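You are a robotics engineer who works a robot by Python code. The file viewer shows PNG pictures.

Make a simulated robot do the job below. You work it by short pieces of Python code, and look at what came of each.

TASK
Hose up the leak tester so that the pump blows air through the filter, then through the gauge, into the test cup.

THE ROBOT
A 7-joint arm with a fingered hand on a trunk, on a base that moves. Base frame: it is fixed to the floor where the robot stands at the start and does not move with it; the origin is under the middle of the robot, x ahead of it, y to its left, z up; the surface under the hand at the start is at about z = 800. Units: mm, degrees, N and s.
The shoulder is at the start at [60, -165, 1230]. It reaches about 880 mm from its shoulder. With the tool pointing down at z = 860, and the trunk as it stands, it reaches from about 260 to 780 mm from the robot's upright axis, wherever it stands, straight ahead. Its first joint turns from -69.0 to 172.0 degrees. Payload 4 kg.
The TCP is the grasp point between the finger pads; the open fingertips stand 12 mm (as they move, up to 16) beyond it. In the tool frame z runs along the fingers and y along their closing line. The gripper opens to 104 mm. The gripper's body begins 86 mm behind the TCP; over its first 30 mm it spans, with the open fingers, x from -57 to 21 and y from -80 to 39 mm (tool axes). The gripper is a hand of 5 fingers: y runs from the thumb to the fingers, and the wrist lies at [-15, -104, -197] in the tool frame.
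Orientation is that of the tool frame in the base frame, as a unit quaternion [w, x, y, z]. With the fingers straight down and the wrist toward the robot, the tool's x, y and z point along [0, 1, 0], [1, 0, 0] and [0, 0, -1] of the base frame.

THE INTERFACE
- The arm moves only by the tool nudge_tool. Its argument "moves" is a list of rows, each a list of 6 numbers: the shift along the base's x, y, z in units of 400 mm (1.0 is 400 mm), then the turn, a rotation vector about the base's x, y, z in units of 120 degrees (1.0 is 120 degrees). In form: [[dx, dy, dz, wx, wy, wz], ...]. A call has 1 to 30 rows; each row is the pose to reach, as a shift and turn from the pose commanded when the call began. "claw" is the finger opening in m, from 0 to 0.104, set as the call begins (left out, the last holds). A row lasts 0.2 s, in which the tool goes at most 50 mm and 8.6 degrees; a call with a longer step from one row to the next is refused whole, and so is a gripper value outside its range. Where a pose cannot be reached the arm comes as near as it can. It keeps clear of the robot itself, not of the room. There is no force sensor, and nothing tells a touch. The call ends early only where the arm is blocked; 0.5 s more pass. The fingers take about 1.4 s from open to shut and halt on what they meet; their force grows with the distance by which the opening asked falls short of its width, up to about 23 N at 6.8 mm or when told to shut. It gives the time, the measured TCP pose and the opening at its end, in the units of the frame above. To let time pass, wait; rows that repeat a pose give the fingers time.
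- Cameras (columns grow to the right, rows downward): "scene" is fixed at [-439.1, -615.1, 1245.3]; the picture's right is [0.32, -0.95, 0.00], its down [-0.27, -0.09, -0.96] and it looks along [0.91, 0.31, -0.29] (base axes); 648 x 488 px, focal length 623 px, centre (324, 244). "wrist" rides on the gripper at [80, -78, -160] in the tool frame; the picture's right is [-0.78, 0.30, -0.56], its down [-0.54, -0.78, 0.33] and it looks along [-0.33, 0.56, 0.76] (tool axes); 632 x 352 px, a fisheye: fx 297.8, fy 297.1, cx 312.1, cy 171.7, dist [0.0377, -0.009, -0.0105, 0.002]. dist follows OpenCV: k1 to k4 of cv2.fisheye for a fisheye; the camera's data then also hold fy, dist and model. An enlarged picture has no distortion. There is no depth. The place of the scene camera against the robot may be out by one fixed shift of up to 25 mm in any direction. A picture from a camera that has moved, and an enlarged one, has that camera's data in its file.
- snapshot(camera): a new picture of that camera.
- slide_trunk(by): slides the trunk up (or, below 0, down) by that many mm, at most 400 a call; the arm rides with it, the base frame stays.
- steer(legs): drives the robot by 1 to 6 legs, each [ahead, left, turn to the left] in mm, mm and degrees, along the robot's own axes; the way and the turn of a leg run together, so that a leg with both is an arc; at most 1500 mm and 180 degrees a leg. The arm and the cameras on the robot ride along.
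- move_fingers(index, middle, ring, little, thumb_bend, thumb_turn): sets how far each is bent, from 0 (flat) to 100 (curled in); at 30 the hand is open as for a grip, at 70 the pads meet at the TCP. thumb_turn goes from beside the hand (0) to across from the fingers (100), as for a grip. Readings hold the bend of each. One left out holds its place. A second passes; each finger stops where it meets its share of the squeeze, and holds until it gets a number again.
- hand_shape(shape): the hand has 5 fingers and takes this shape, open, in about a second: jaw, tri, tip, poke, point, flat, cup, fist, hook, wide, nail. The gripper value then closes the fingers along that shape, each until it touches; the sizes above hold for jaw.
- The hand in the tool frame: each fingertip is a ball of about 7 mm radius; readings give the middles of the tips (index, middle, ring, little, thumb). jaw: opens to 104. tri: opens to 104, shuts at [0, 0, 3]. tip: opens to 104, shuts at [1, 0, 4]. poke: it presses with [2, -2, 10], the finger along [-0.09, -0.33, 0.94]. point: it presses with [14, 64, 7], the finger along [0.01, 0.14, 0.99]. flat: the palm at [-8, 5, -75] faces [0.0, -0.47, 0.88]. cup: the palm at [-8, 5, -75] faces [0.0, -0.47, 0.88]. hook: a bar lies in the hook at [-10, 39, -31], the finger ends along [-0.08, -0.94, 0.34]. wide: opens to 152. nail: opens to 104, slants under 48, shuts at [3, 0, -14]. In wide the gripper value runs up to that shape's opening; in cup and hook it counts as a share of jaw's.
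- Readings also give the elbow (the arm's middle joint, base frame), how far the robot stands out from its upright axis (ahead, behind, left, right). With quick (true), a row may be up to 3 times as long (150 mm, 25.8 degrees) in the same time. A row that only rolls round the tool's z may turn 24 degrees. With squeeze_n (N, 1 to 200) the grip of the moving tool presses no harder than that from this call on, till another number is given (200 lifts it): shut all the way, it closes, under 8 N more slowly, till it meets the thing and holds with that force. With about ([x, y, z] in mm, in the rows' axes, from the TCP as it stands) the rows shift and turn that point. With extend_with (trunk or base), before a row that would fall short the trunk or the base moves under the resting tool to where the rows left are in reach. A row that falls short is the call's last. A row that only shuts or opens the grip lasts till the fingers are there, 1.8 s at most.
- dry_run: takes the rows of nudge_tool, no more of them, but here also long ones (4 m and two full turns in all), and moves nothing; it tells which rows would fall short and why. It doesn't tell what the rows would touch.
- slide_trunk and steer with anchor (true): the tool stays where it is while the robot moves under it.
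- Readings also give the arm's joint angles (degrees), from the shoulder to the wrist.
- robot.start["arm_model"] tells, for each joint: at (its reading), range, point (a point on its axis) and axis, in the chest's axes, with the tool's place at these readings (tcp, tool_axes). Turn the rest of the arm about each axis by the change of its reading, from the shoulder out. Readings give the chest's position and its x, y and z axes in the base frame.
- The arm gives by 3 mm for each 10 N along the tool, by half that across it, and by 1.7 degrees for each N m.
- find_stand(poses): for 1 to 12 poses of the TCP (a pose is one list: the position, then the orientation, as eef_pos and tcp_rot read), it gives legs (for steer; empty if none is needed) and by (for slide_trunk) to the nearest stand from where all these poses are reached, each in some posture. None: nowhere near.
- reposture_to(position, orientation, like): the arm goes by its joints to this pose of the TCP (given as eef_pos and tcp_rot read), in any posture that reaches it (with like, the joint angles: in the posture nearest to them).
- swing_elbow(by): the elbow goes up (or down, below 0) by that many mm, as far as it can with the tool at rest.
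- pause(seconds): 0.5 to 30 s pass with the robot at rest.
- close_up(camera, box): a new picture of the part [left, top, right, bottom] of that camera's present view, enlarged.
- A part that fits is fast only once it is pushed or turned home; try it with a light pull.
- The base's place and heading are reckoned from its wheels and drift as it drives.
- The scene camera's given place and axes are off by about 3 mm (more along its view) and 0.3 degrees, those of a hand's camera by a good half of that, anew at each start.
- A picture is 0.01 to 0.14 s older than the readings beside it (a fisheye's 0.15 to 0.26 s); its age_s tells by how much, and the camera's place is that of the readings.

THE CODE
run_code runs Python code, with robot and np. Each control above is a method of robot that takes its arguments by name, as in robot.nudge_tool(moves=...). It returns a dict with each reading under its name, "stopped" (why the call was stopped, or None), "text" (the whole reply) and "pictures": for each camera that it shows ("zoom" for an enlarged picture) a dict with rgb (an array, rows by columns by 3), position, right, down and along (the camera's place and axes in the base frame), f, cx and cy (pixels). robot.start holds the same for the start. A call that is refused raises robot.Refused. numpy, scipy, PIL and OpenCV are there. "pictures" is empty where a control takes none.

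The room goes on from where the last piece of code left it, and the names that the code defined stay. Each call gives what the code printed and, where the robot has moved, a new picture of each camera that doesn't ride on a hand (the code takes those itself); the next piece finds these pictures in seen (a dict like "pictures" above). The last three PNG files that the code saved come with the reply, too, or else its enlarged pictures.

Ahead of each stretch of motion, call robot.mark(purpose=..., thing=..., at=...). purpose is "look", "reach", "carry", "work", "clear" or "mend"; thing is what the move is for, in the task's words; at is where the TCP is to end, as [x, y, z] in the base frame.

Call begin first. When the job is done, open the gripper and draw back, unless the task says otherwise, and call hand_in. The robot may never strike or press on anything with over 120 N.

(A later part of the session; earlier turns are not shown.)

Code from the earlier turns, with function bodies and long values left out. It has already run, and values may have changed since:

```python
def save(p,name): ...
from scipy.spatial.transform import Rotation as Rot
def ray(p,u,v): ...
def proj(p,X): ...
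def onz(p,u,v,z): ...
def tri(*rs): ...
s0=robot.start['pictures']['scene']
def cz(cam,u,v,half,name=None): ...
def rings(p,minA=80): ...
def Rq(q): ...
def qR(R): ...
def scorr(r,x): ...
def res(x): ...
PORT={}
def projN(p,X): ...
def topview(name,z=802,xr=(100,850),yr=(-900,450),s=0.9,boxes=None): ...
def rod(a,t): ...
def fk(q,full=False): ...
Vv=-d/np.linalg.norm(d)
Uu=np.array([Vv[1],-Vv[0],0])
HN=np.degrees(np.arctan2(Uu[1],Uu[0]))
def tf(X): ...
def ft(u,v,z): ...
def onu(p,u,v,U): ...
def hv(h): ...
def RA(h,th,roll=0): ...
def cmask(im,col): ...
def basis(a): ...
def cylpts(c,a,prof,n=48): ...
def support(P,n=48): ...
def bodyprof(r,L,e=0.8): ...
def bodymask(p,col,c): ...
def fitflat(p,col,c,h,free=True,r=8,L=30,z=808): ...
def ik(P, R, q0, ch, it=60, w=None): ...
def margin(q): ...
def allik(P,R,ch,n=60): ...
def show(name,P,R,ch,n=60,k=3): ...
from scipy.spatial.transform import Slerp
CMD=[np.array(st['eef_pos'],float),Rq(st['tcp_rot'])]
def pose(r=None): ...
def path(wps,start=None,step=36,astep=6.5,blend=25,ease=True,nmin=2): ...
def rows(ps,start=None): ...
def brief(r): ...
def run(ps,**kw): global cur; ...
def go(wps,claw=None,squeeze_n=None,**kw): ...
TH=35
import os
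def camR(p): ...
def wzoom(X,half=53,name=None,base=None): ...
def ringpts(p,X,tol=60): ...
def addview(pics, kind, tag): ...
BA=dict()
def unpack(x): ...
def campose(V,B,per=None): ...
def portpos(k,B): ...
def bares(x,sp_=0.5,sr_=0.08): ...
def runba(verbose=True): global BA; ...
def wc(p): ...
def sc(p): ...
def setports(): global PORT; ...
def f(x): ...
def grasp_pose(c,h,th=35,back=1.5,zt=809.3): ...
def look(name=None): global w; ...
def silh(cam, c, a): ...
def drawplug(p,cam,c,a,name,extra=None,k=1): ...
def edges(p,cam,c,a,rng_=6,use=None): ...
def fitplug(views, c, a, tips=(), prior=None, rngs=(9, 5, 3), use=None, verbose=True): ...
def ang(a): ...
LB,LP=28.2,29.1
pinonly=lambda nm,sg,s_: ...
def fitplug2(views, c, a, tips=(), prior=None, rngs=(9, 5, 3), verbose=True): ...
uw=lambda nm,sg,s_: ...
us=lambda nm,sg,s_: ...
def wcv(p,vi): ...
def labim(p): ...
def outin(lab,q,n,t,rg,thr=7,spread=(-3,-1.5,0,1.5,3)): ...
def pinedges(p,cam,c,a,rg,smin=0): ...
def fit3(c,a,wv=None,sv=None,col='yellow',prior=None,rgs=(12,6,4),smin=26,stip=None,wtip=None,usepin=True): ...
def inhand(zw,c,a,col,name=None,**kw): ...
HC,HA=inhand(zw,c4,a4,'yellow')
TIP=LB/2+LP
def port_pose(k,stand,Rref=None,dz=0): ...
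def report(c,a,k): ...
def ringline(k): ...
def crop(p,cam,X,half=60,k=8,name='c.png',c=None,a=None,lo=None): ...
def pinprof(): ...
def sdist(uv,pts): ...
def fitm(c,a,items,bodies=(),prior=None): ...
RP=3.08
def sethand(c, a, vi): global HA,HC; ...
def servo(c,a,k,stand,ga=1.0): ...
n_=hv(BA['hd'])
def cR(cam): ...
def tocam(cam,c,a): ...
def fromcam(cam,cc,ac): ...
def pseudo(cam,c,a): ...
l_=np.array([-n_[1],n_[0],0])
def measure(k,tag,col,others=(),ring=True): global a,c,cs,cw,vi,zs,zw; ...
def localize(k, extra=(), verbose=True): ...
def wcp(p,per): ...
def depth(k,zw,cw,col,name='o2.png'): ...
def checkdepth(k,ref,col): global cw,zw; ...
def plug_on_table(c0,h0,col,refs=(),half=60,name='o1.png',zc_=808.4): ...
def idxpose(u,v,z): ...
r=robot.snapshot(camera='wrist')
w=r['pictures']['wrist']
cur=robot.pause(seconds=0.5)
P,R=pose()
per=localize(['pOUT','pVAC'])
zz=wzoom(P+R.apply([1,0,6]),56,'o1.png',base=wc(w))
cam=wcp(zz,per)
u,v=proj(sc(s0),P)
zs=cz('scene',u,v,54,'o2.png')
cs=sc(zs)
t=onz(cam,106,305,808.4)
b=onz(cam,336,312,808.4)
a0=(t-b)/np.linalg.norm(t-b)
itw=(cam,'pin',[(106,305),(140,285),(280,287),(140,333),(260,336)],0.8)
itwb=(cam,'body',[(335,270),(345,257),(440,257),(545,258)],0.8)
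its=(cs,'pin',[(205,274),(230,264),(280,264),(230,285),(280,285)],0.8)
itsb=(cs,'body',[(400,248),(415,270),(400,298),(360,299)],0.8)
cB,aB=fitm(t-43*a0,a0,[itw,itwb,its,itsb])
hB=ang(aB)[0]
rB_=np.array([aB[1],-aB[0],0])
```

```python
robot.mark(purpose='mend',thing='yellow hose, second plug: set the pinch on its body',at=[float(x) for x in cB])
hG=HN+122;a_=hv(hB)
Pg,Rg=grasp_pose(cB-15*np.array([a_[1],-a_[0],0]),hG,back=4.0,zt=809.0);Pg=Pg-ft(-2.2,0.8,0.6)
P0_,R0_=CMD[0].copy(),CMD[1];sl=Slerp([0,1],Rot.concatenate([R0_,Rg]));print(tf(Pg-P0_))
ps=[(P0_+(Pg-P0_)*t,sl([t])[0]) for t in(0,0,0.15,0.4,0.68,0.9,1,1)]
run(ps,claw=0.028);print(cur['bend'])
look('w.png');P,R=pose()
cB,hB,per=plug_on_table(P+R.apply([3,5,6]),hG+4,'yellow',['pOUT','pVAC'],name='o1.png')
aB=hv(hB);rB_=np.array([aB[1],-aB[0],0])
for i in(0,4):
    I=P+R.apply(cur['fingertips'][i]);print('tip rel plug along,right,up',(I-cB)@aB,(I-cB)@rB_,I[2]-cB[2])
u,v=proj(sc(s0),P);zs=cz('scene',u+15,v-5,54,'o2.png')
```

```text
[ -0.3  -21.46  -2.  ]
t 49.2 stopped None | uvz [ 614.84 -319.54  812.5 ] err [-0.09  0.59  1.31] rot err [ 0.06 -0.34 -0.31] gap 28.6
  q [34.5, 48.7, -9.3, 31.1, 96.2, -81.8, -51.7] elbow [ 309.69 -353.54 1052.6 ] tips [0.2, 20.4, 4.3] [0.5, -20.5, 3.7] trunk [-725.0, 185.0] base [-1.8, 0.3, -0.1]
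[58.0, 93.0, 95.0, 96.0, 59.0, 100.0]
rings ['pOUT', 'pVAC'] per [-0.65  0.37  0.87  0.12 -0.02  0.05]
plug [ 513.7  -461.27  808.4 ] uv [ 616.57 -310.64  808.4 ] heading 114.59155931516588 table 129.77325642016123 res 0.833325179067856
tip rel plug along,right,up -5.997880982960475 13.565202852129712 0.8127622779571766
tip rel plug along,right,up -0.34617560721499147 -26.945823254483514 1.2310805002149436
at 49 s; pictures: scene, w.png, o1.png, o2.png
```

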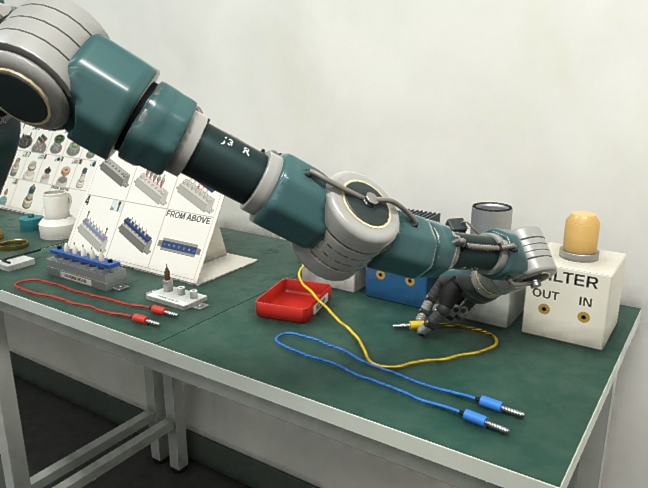

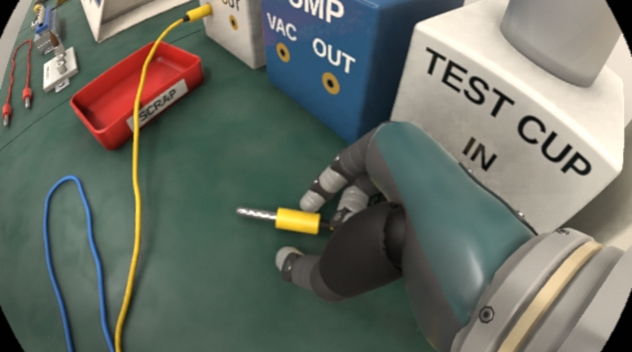

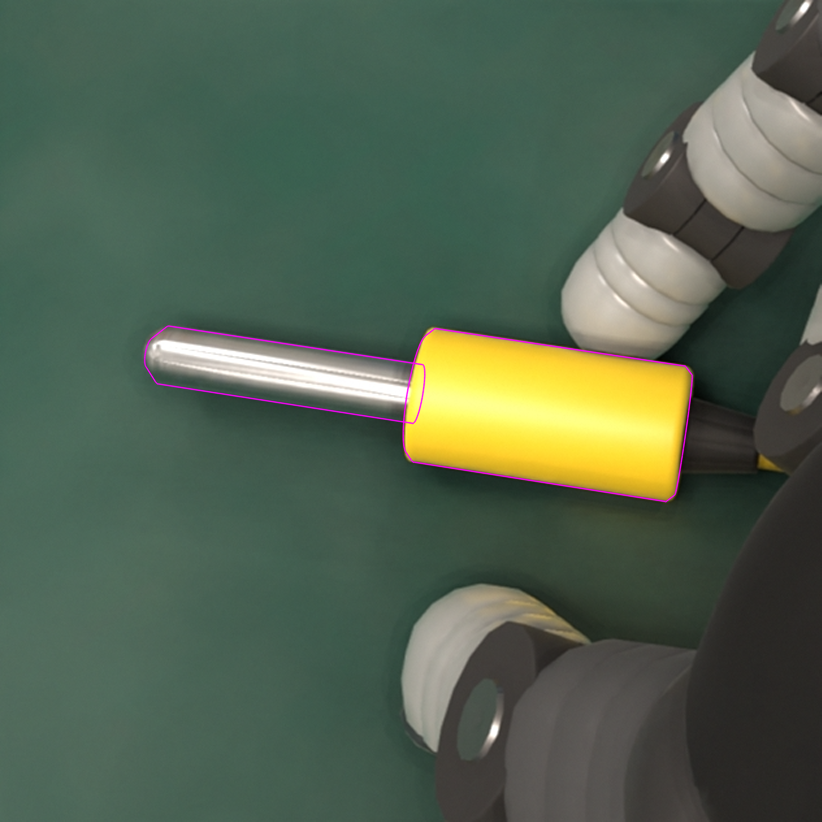

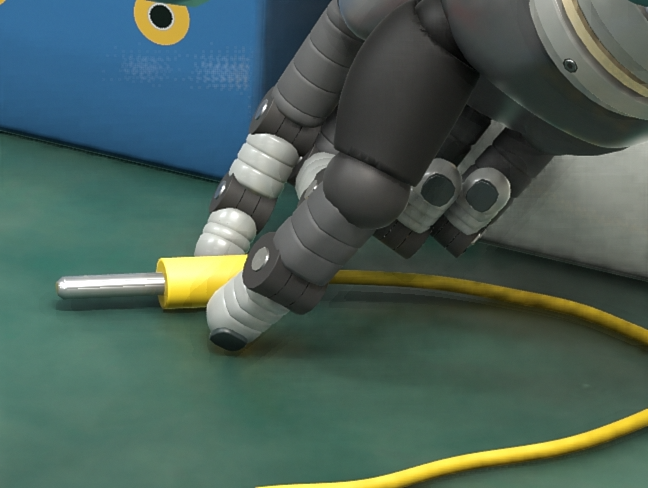

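```python
robot.mark(purpose='reach',thing='yellow hose, second plug',at=[float(x) for x in pose()[0]])
run([(CMD[0].copy(),CMD[1])]*2,claw=0.0);print(cur['bend'])
look('w.png');P,R=pose()
cB,hB,per=plug_on_table(P+R.apply([3,1,6]),hG+6,'yellow',['pOUT','pVAC'],name='o1.png')
aB=hv(hB);rB_=np.array([aB[1],-aB[0],0])
for i in(0,4):
    I=P+R.apply(cur['fingertips'][i]);print('tip rel plug along,right,up',(I-cB)@aB,(I-cB)@rB_,I[2]-cB[2])
```

```text
t 50.3 stopped None | uvz [ 614.17 -321.27  812.  ] err [-0.76 -1.15  0.81] rot err [ 0.08 -0.31 -0.37] gap 7.3
  q [34.5, 48.8, -9.3, 31.1, 96.1, -81.9, -51.7] elbow [ 304.99 -349.94 1053.  ] tips [1.4, 12.2, 4.7] [1.7, -14.7, 3.3] trunk [-725.0, 185.0] base [-1.8, 0.3, -0.1]
[64.0, 93.0, 95.0, 96.0, 66.0, 100.0]
rings ['pOUT', 'pVAC'] per [-0.56  1.06  0.24  0.12 -0.01  0.06]
plug [ 507.27 -464.1   808.4 ] uv [ 611.11 -315.05  808.4 ] heading -60.64153478751187 table -45.45983768251652 res 0.9523294825171149
tip rel plug along,right,up 5.566683113510546 -10.589292239744946 0.620797404191535
tip rel plug along,right,up 0.09717770475326477 15.761838046636152 1.7880348323707267
at 50 s; pictures: scene, w.png, o1.png
```

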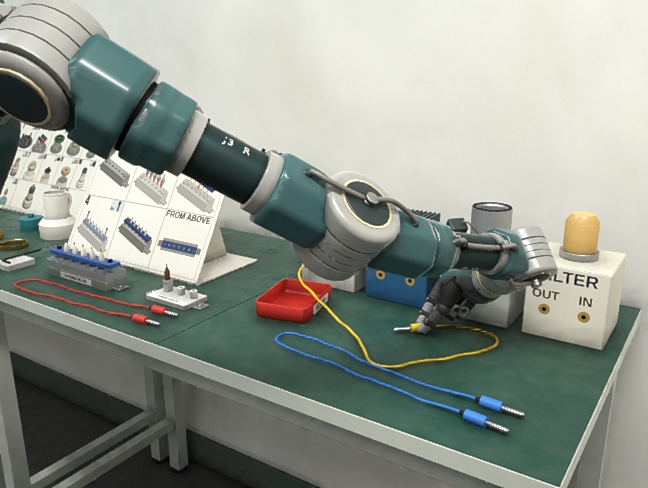

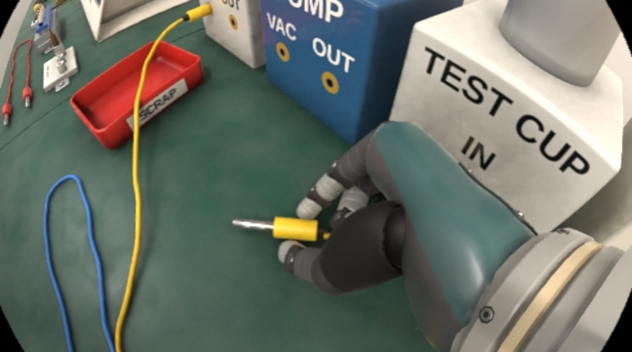

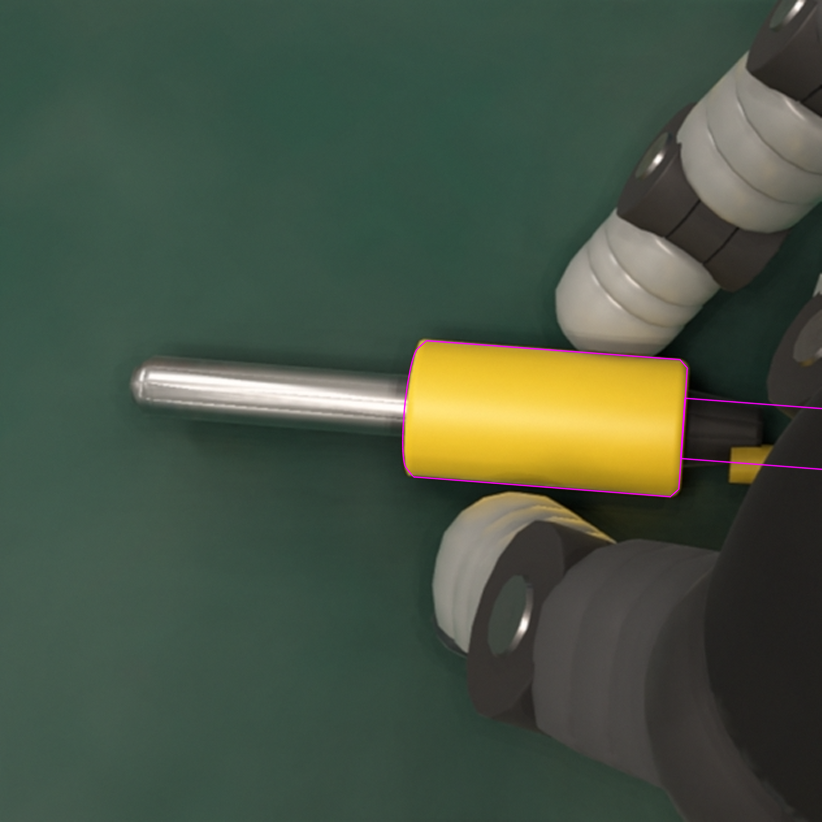

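```python
look('w.png')
zw=wzoom(P+R.apply([12,1,12]),56,'o1.png',base=wc(w))
u,v=proj(sc(s0),P);zs=cz('scene',u+15,v-5,54,'o2.png')
```

```text
at 50 s; pictures: w.png, o1.png, o2.png
```

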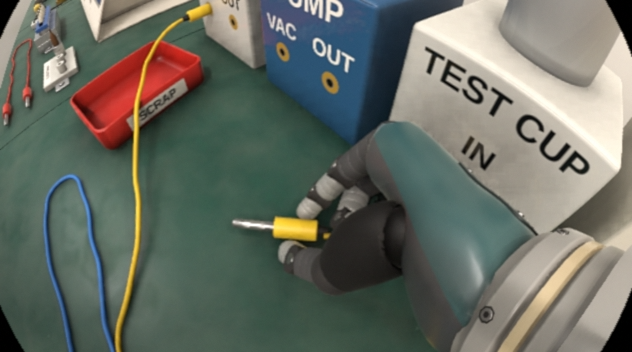

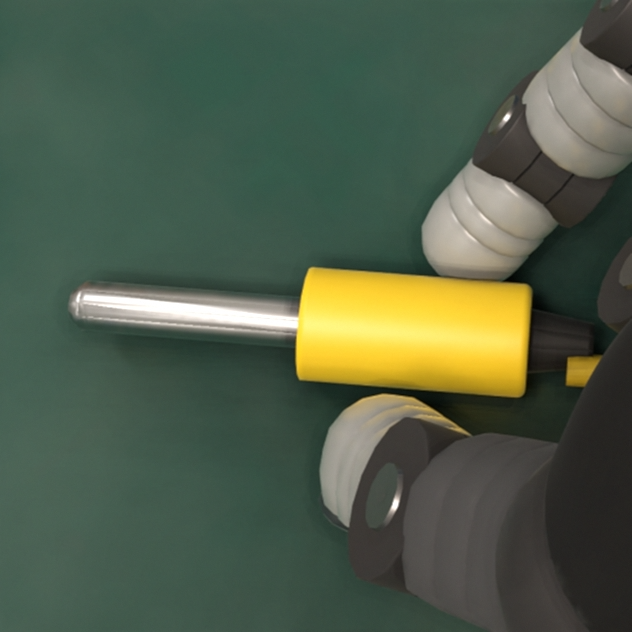

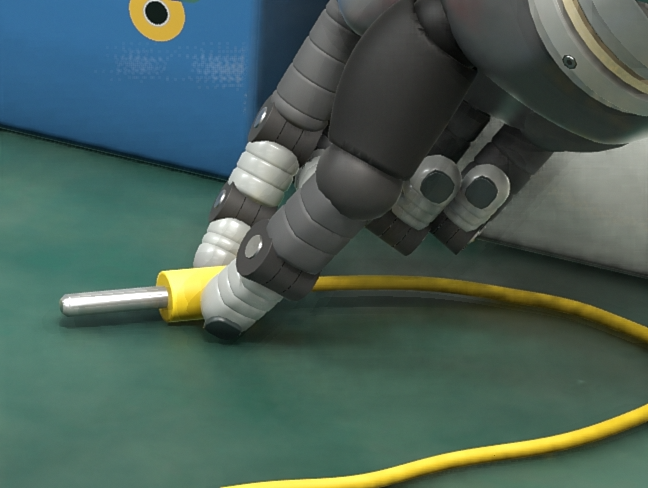

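```python
cur=robot.pause(seconds=0.5);brief(cur);print(cur['bend'])
look();P,R=pose()
zw=wzoom(P+R.apply([12,1,12]),56,'o1.png',base=wc(w))
u,v=proj(sc(s0),P);zs=cz('scene',u+15,v-5,54,'o2.png')
```

```text
t 50.9 stopped None | uvz [ 612.42 -319.78  812.1 ] err [-2.52  0.35  0.91] rot err [ 0.08 -0.31 -0.37] gap 8.1
  q [34.5, 48.7, -9.4, 31.0, 96.1, -81.9, -51.8] elbow [ 307.33 -348.27 1050.9 ] tips [2.1, 8.4, 3.8] [1.9, -12.4, 3.1] trunk [-725.0, 185.0] base [-1.8, 0.3, -0.1]
[68.0, 95.0, 97.0, 98.0, 66.0, 100.0]
at 51 s; pictures: scene, o1.png, o2.png
```

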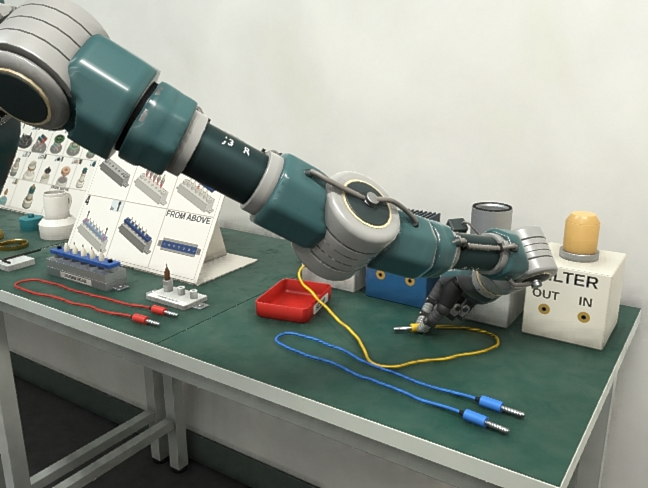

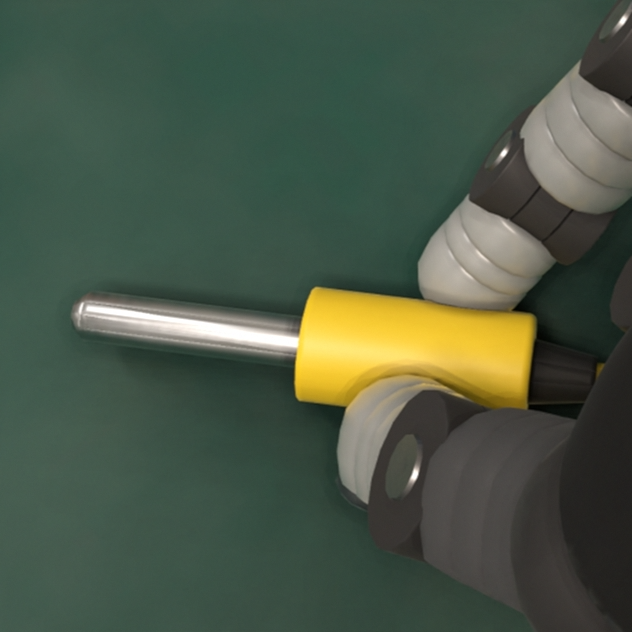

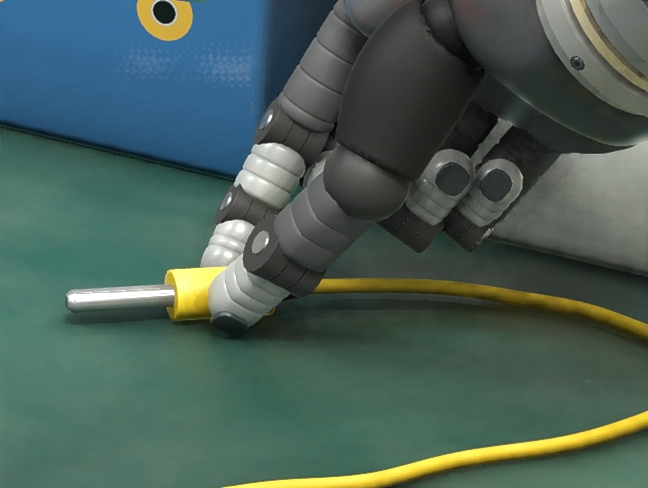

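```python
per=localize(['pOUT','pVAC']);cw=wcp(zw,per)
t=onz(cw,71,312,808.4);b=onz(cw,410,354,808.4);a0=(t-b)/np.linalg.norm(t-b)
c,a=fit3(t-43.2*a0,a0,wv=(zw,cw),prior=lambda c,a:[(c[2]-808.4)/0.5,a[2]/0.02]);print(tf(c),ang(a)-[HN,0])
CC,CA=tocam(cw,c,a)
robot.mark(purpose='carry',thing='yellow hose, second plug to filter OUT',at=[float(x) for x in PORT['fOUT']-20*Uu])
def settle(ps,f=0.04):
    # a last, very short step lets the lagging hand camera catch up
    if len(ps)<2: return ps
    (Pa,Ra),(Pb,Rb)=ps[-2],ps[-1]
    return ps[:-1]+[(Pb+(Pa-Pb)*f,Slerp([0,1],Rot.concatenate([Rb,Ra]))([f])[0]),(Pb,Rb)]
run(settle(path([(CMD[0]+[0,0,55]-3*Uu-8*Vv,Rot.from_rotvec([0,0,np.radians(-8)])*CMD[1])],step=22)))
look('w.png');per=localize(['pOUT','pVAC'])
c,a=fromcam(wcp(w,per),CC,CA);zw=wzoom(c+15*a,56,base=wc(w));cw=wcp(zw,per)
u,v=proj(sc(s0),c+10*a);zs=cz('scene',u,v,54);cs=sc(zs)
drawplug(zw,cw,c,a,'o1.png',k=1.5);drawplug(zs,cs,c,a,'o2.png',k=2)
```

```text
rings ['pOUT', 'pVAC'] per [-0.25  0.08  0.23  0.08 -0.01 -0.02]
{'body': (48, 1.42), 'pin': (10, 0.26), 'tip': (1, 0.73), 'prior': (2, 0.71), 'reg': (7, 0.0)} bias [-3.81  0.  ]
[ 607.88 -317.31  809.02] [131.47   0.2 ]
t 52.2 stopped None | uvz [ 610.85 -327.36  865.6 ] err [-1.09  0.77 -0.59] rot err [-0.08 -0.01  0.11] gap 7.3
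  q [20.2, 56.3, -3.9, 53.2, 102.2, -74.9, -33.7] elbow [ 259.28 -390.74 1057.8 ] tips [1.0, 10.2, 4.1] [1.2, -13.0, 3.1] trunk [-725.0, 185.0] base [-1.8, 0.3, -0.1]
rings ['pOUT', 'pVAC'] per [-0.62  0.9   0.03  0.13  0.02  0.01]
at 52 s; pictures: scene, w.png, o1.png, o2.png
```

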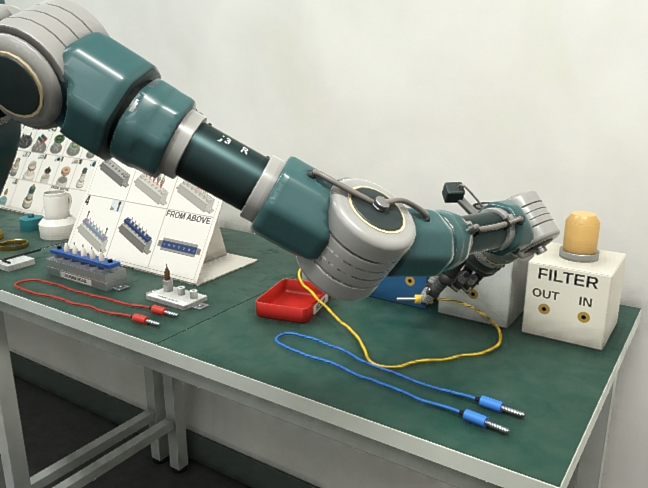

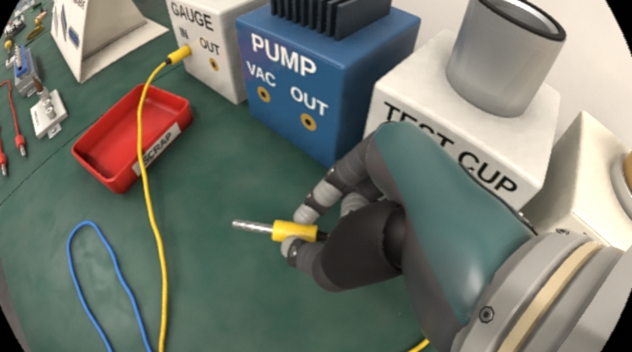

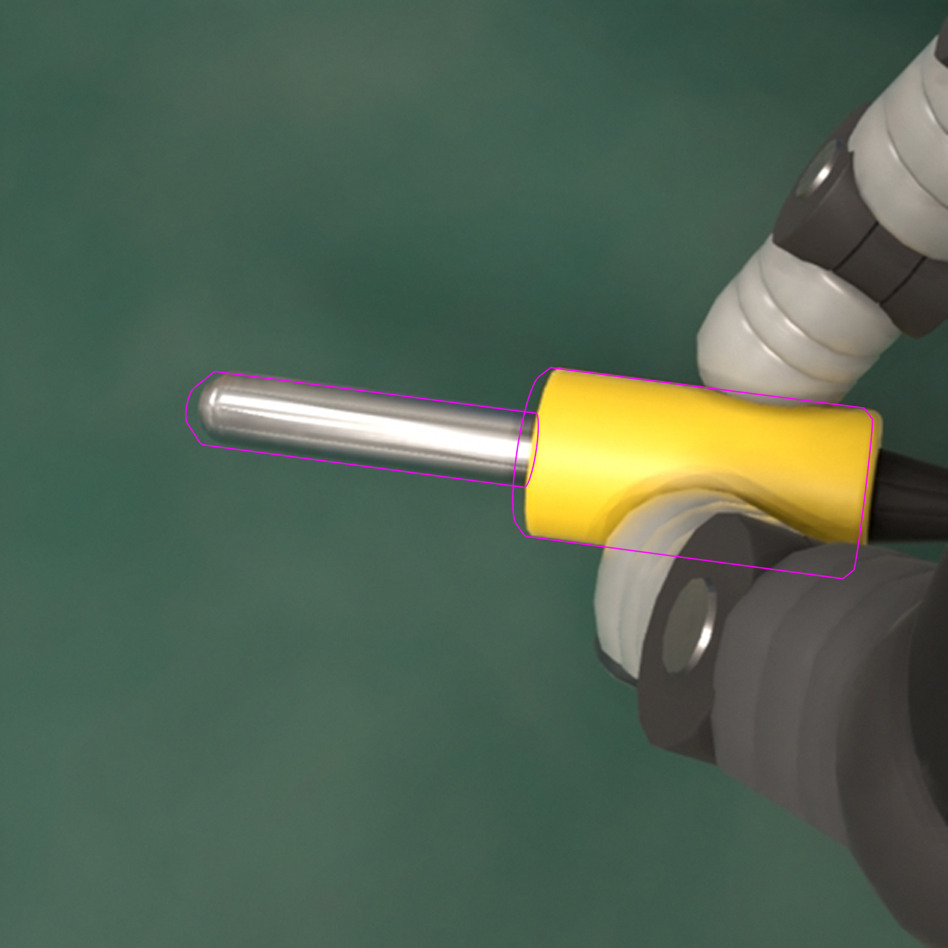

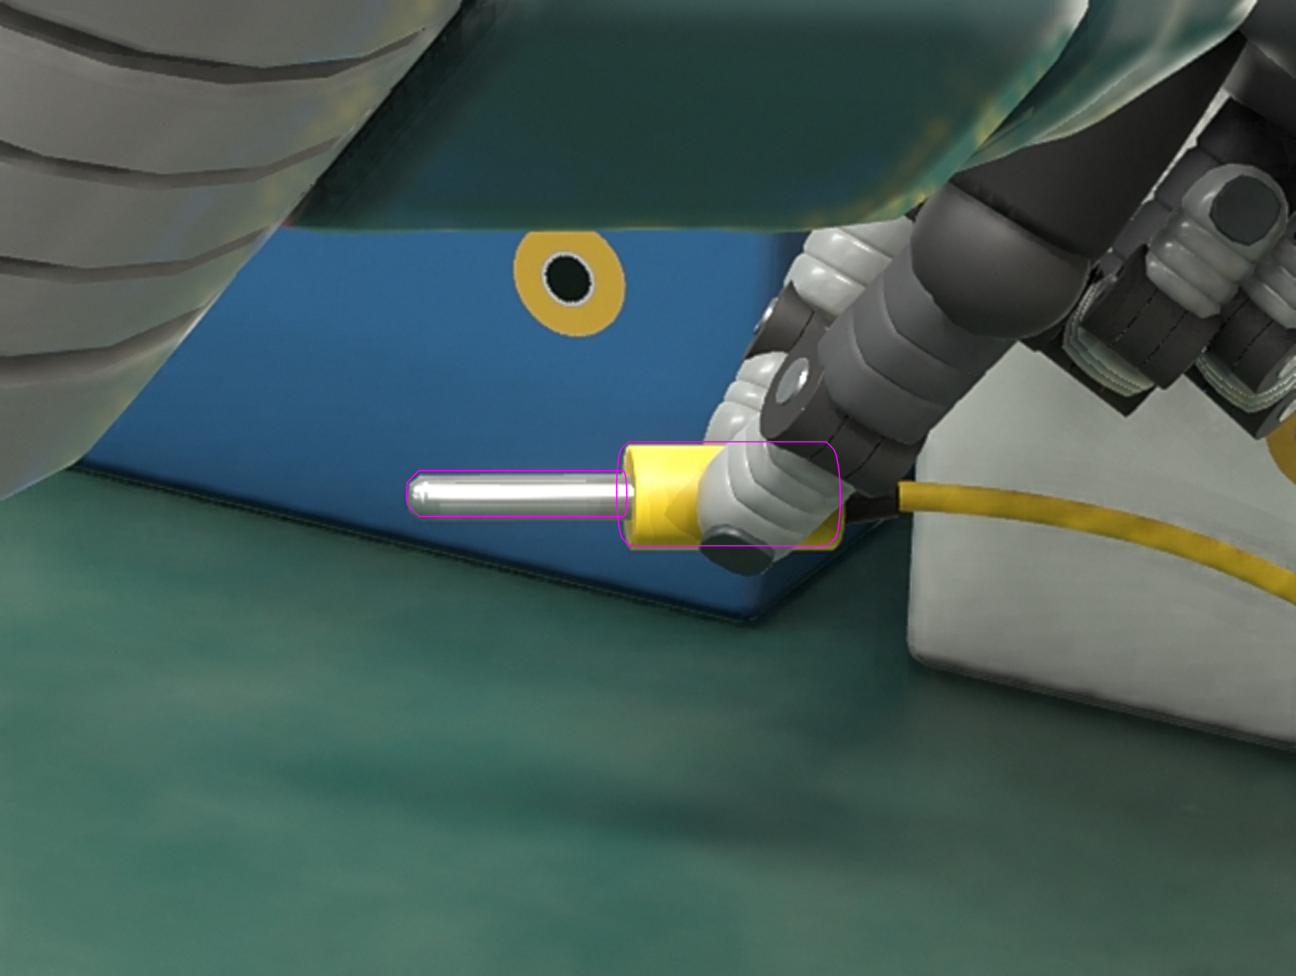

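```python
S=lambda pts,k:[((x+0.5)/k-0.5,(y+0.5)/k-0.5) for x,y in pts]
itw=(cw,'pin',S([(198,407),(240,375),(500,408),(240,447),(480,479)],1.5),1.0)
its=(cs,'pin',S([(407,495),(440,473),(600,474),(440,518),(600,519)],2),0.5)
itsb=(cs,'body',S([(650,445),(710,445),(650,549),(825,550),(845,525)],2),0.5)
c,a=fitm(c,a,[itw,its,itsb],[(zw,cw,'yellow')]);print(tf(c),ang(a)-[HN,0])
CC,CA=tocam(cw,c,a);drawplug(zw,cw,c,a,'o1.png',k=1.5)
P,R=pose()
def hand_from_cam():
    # plug in the tool frame by the mean camera mount, free of reading noise
    global HC,HA
    Mt=np.array([[-0.777,-0.537,-0.333],[0.297,-0.778,0.553],[-0.556,0.331,0.762]])
    P,R=pose();Mt=R.inv().as_matrix()@camR(w);pos=np.array([80.0,-77.3,-160.4])+Mt@BA['he'][:3]
    Mt=Mt@Rot.from_rotvec(np.radians(BA['he'][3:])).as_matrix()
    HC,HA=pos+Mt@CC,Mt@CA;print('in hand',HC,HA)
hand_from_cam()
def port_pose(k,stand,dz=0,roll=0):
    n=hv(BA['hd']);Rref=RA(BA['hd'],TH,roll)
    a=Rref.apply(HA);ax=np.cross(a,n);Rn=Rot.from_rotvec(ax/np.linalg.norm(ax)*np.arcsin(np.linalg.norm(ax)))*Rref
    return PORT[k]-stand*n+[0,0,dz]-Rn.apply(HC+TIP*HA),Rn
Pp,Rp=port_pose('fOUT',14);Pp=Pp-ft(-1,1.2,0);print(tf(Pp))
wps=[(ft(620,-400,880),RA(HN+62,TH)),(Pp-14*Uu+12*Vv+[0,0,12],Rot.from_rotvec([0,0,np.radians(6)])*Rp),(Pp-6*Uu,Rp),(Pp,Rp)]
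ps=settle(path(wps,step=28,astep=7))
print(len(ps),robot.dry_run(moves=rows(ps+[port_pose('fOUT',-35)]))['text'][:300])
```

```text
res [-1.2 -1.2 -0.4 -0.7 -0.8]
   res [ 3.4 -0.  -0.3 -0.8 -0.6]
   res [-0.   0.2 -0.   0.1  2.5]
   res 0.42
[ 605.68 -323.21  861.21] [123.8    0.55]
in hand [ 0.78 -1.52  5.76] [ 0.81 -0.17  0.56]
[ 634.71 -494.01  855.84]
21 every row is in reach
fingertips at the last pose, as now bent (base frame): [[527.0, -663.0, 853.0], [494.0, -635.0, 899.0], [479.0, -624.0, 895.0], [467.0, -618.0, 893.0], [536.0, -642.0, 853.0]]
at 52 s; pictures: scene, o1.png
```

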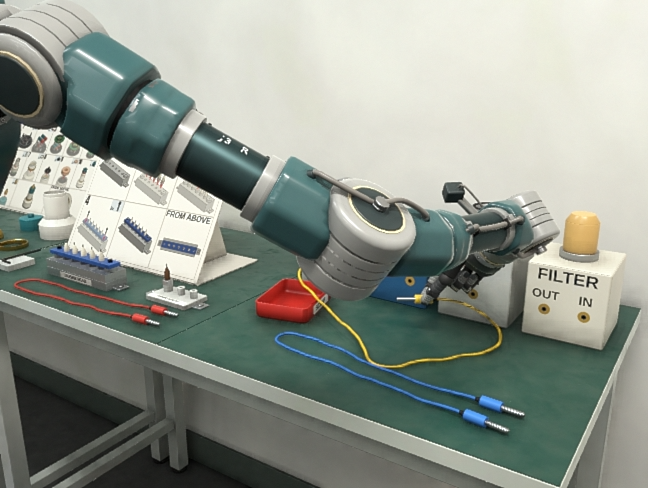

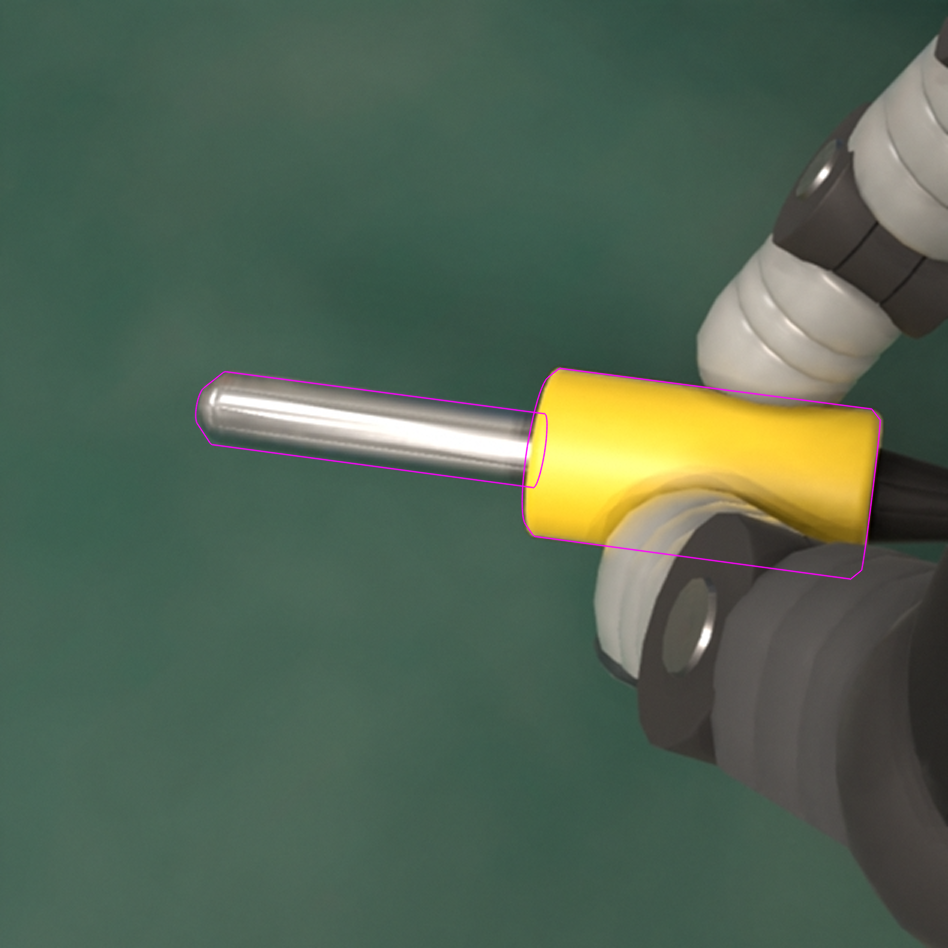

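```python
run(ps)
def measure(k,refs):
    global zw,cw,zs,cs,c,a,per
    look('w.png');per=localize(refs);c,a=fromcam(wcp(w,per),CC,CA)
    zw=wzoom(c+22*a,56,base=wc(w));cw=wcp(zw,per)
    u,v=proj(sc(s0),c+30*a);zs=cz('scene',min(u,593),v,54);cs=sc(zs)
    report(c,a,k)
    drawplug(zw,cw,c,a,'o1.png',k=1.5,extra=ringline(k));drawplug(zs,cs,c,a,'o2.png',k=1.5,extra=ringline(k))
measure('fOUT',['fOUT','fIN'])
```

```text
t 56.8 stopped None | uvz [ 633.18 -492.16  855.7 ] err [-1.52  1.85 -0.14] rot err [-0.07  0.34  0.19] gap 7.7
  q [6.2, 42.2, 12.1, 81.5, -4.6, -75.6, 114.5] elbow [ 205.6  -358.26  983.8 ] tips [1.0, 10.2, 4.1] [2.0, -13.4, 3.5] trunk [-725.0, 185.0] base [-1.8, 0.3, -0.1]
rings ['fOUT', 'fIN'] per [-0.21 -0.36  1.21 -0.07  0.05 -0.08]
tip rel port (in,left,up) [-15.14  -0.79   0.43] body [-58.34  -0.86   0.57] yaw,pitch [ 0.08 -0.18]
at 57 s; pictures: scene, w.png, o1.png, o2.png
```

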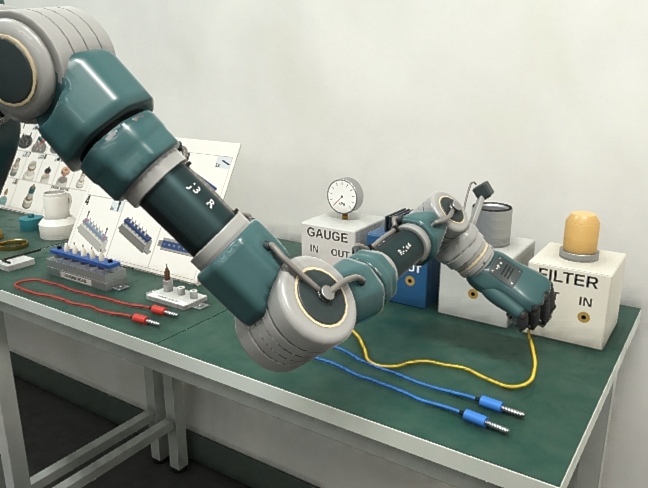

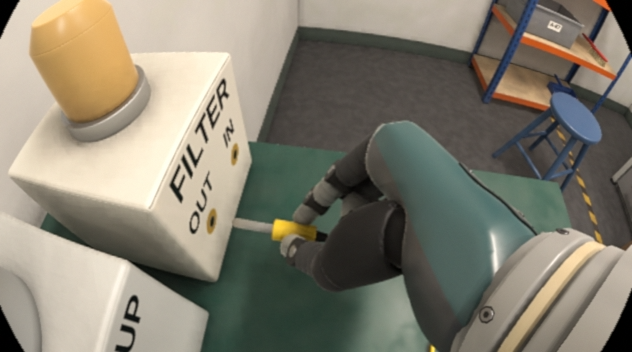

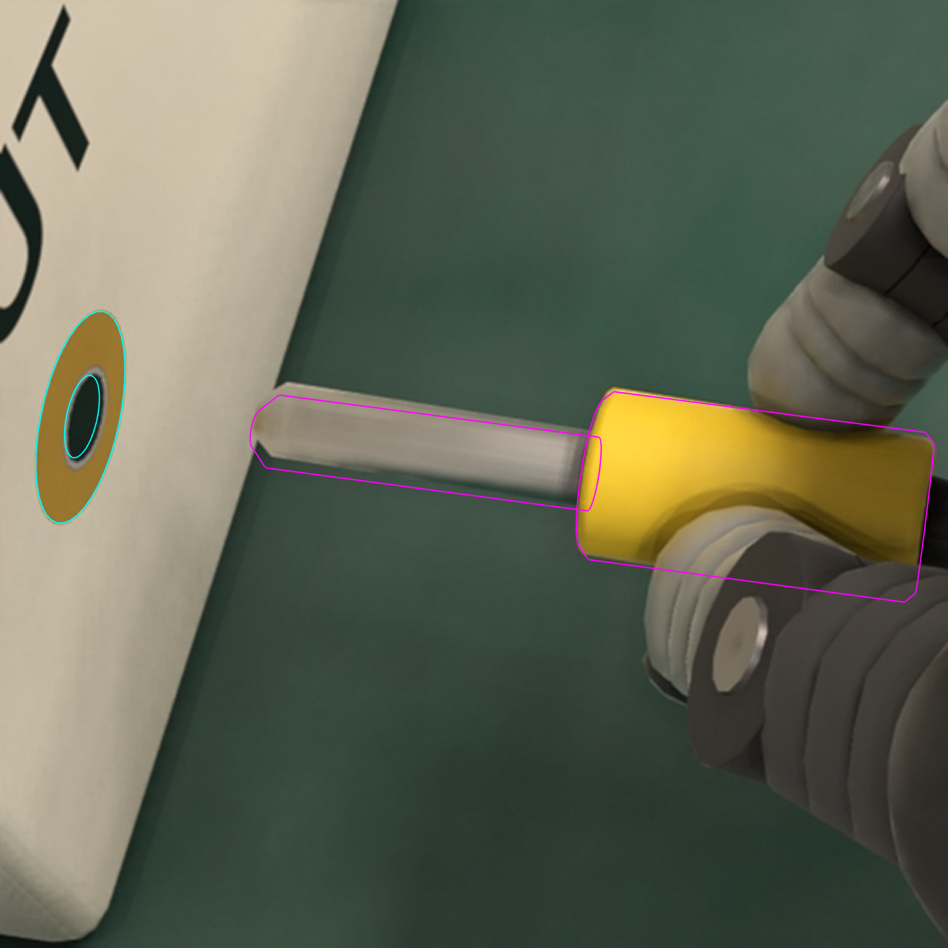

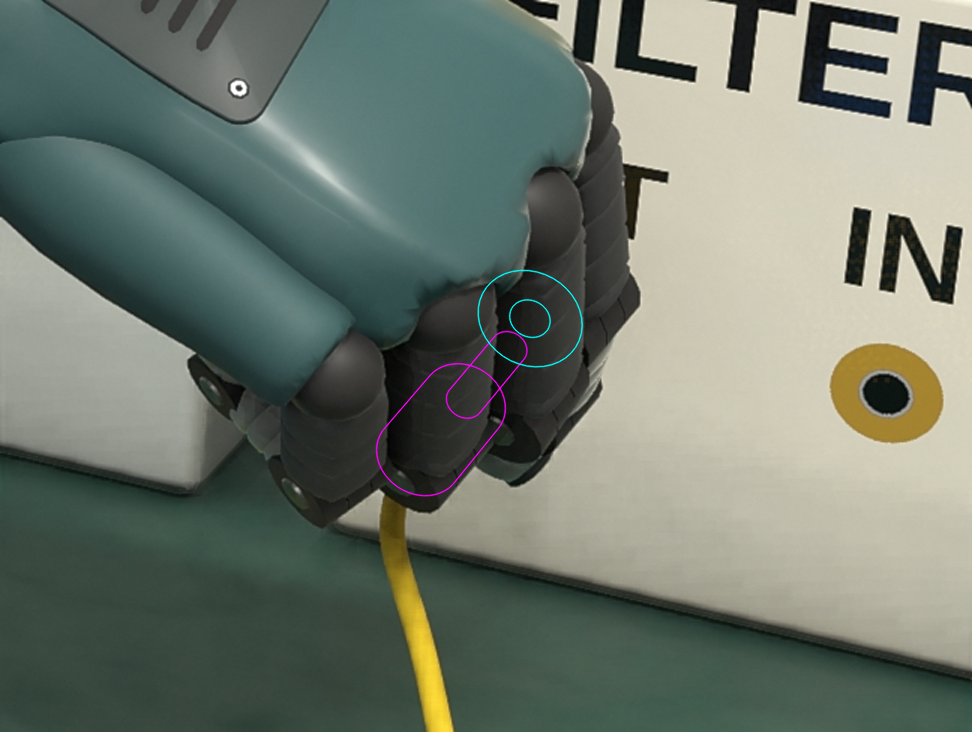

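```python
crop(zw,cw,c+a*38,55,8,'o1.png',c,a);
```

```text
crop origin 155 235 k 8
at 57 s; pictures: o1.png
```

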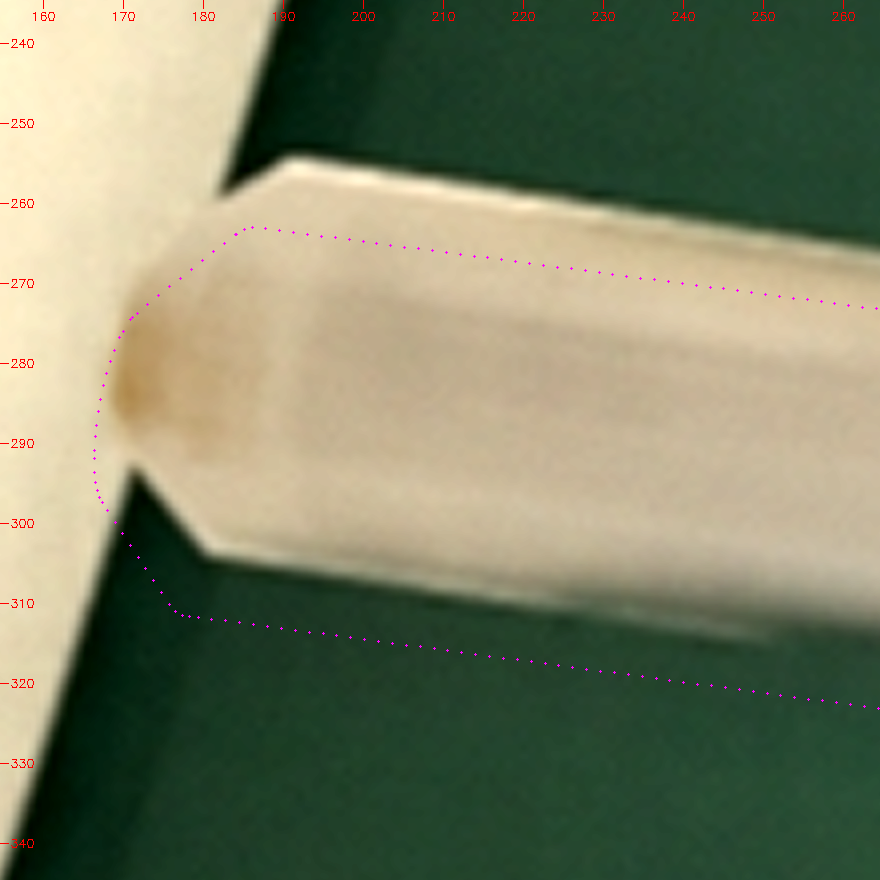

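```python
def pinprof(): return [(LB/2-3,RP),(LB/2+LP-1.9,RP),(LB/2+LP-0.1,1.55)]
itw=(cw,'pin',[(191,254.2),(225,259.3),(260,265),(183,259),(181,303.7),(215,309.5),(245,314.5),(172,293.5),(168.7,282)],0.7)
cprev,aprev=c.copy(),a.copy();vd=(c-cw['position']);vd/=np.linalg.norm(vd)
for pr in (None,lambda cc,aa:[(cc-cprev)@vd/0.4,(aa-aprev)@vd/0.02]):
    c,a=fitm(cprev,aprev,[itw],[(zw,cw,'yellow')],prior=pr);report(c,a,'fOUT')
CC,CA=tocam(cw,c,a)
def servo(c,a,k,stand,ga=1.0):
    n=hv(BA['hd']);dR=Rot.from_rotvec(np.cross(a,n)*ga);tip=c+TIP*a
    hand_from_cam();Pe=tip-pose()[1].apply(HC+TIP*HA)
    return CMD[0]+(PORT[k]-stand*n+dR.apply(Pe-tip)-Pe),dR*CMD[1]
Pn,Rn=servo(c,a,'fOUT',3.0);print(tf(Pn-CMD[0]))
run([(Pn-7*n_,Rn),(Pn-2.5*n_,Rn),(Pn-0.3*n_,Rn),(Pn,Rn)])
measure('fOUT',['fOUT','fIN'])
```

```text
res [ 1.3  1.4  1.2  0.3  0.6  0.9  1.2  0.6 -1.1]
   res 0.44
tip rel port (in,left,up) [-14.9   -1.94   0.57] body [-58.08  -1.38  -0.53] yaw,pitch [-0.74  1.47]
   res [ 0.9  1.3  1.1  0.1  0.8  1.1  1.3  0.9 -1.1]
   res 0.39
   res [ 0.7 -0.4]
tip rel port (in,left,up) [-15.03  -1.83   0.92] body [-58.21  -0.93   0.29] yaw,pitch [-1.19  0.83]
in hand [ 1.02 -1.81  6.35] [ 0.83 -0.15  0.54]
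[12.11  0.83 -0.23]
t 58.1 stopped None | uvz [ 644.74 -492.34  854.7 ] err [-2.08  0.84 -0.92] rot err [ 0.26  0.09 -0.02] gap 7.7
  q [9.1, 42.4, 10.7, 78.6, -4.1, -74.7, 112.8] elbow [ 219.25 -354.35  987.3 ] tips [1.0, 10.2, 4.1] [2.0, -13.4, 3.5] trunk [-725.0, 185.0] base [-1.8, 0.3, -0.1]
rings ['fIN'] per [ 0.44 -0.81  0.76 -0.09 -0.02  0.01]
tip rel port (in,left,up) [-2.12 -0.18 -0.09] body [-45.32  -0.16  -0.08] yaw,pitch [-0.03 -0.02]
at 58 s; pictures: scene, w.png, o1.png, o2.png
```

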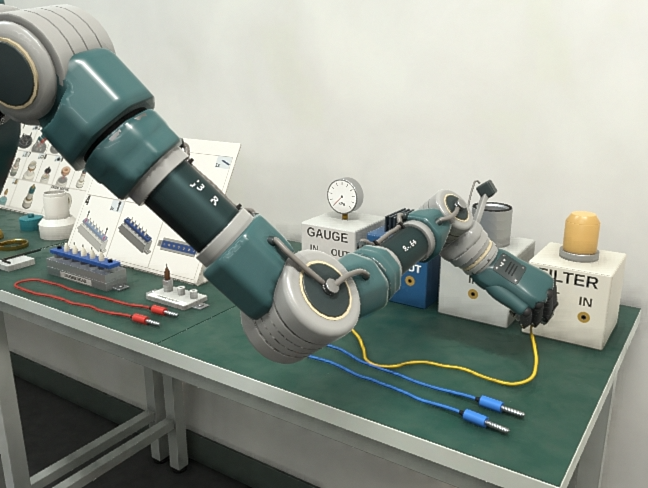

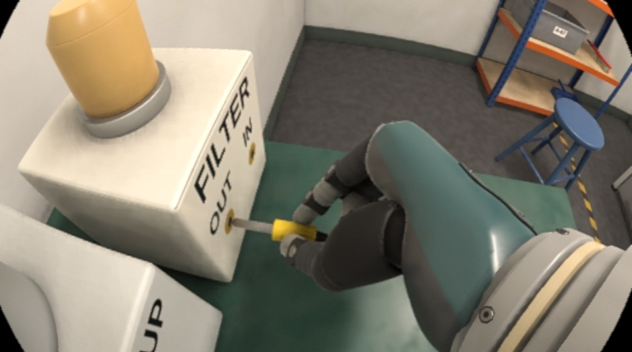

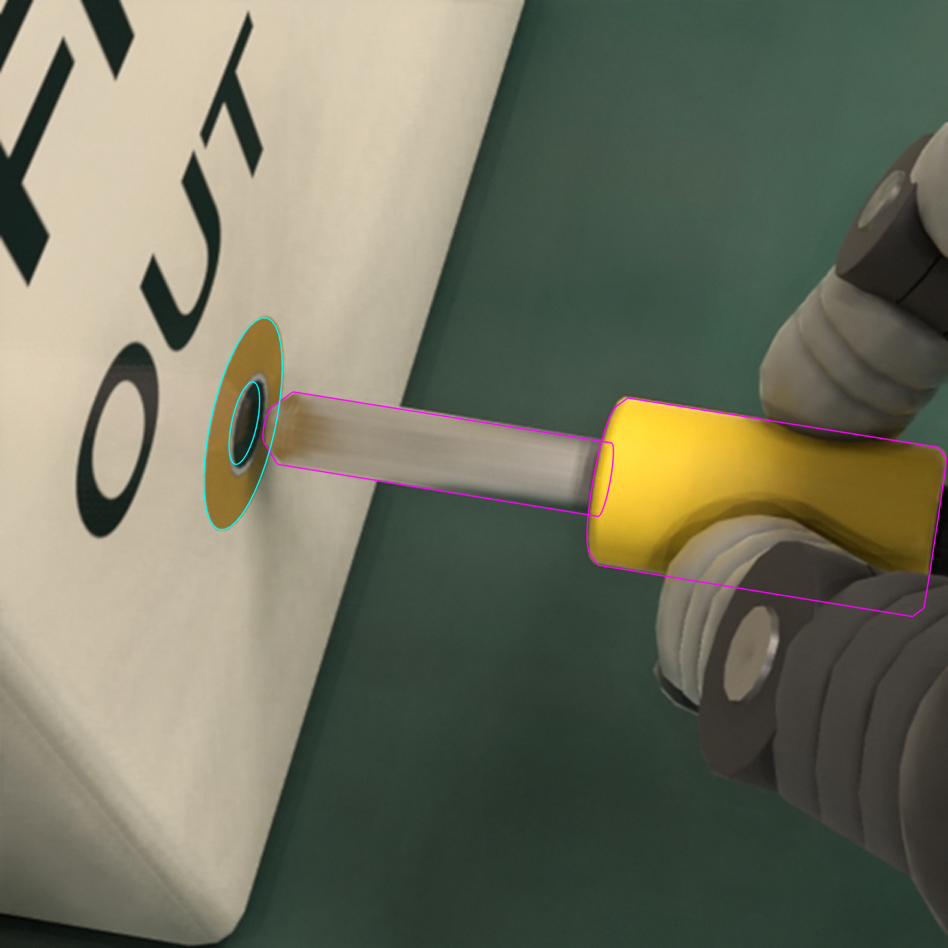

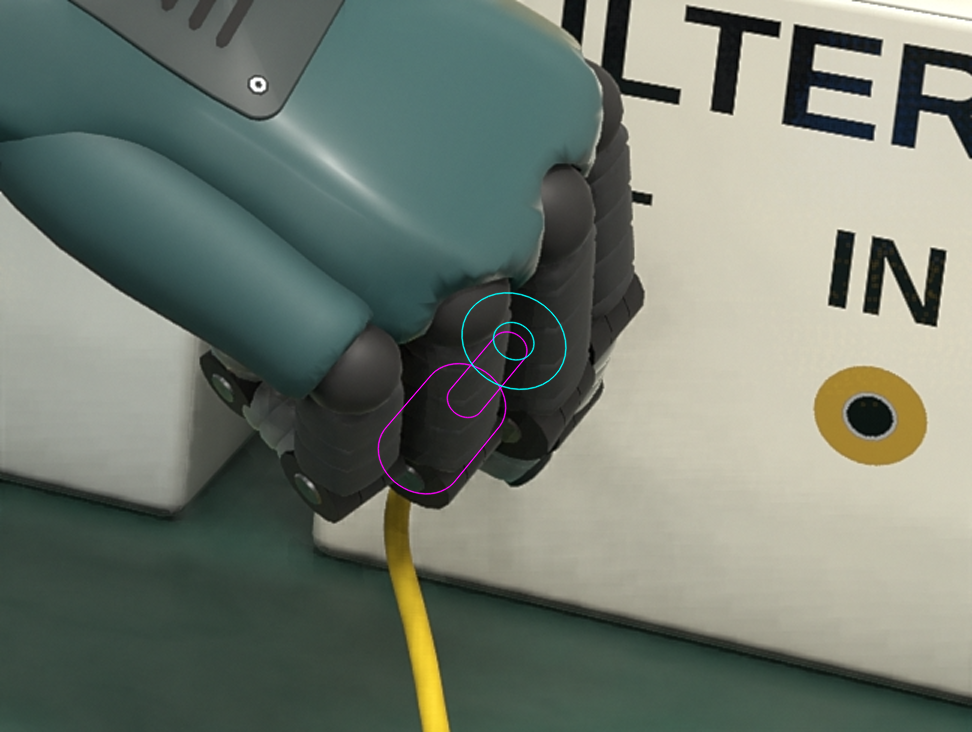

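```python
robot.mark(purpose='work',thing='push yellow plug into filter OUT',at=[float(x) for x in pose()[0]+35*n_])
Pn=CMD[0]+0.2*l_;Rn=CMD[1]
run([(Pn+n_*s_,Rn) for s_ in (2,5.5,9.5,12)])
measure('fOUT',['fIN']);os.remove('o2.png');os.remove('w.png')
```

```text
t 59.4 stopped None | uvz [ 656.5  -492.15  854.7 ] err [-2.32  0.84 -0.92] rot err [0.15 0.26 0.07] gap 6.2
  q [12.0, 42.2, 9.3, 75.7, -4.7, -73.8, 112.3] elbow [ 229.65 -348.    994.  ] tips [0.5, 8.6, 4.2] [0.4, -12.2, 3.4] trunk [-725.0, 185.0] base [-1.8, 0.3, -0.1]
rings ['fIN'] per [ 0.07 -0.45  0.32 -0.04  0.01  0.01]
tip rel port (in,left,up) [ 9.16  0.34 -0.28] body [-34.04   0.38  -0.31] yaw,pitch [-0.05  0.04]
at 59 s; pictures: scene, o1.png
```

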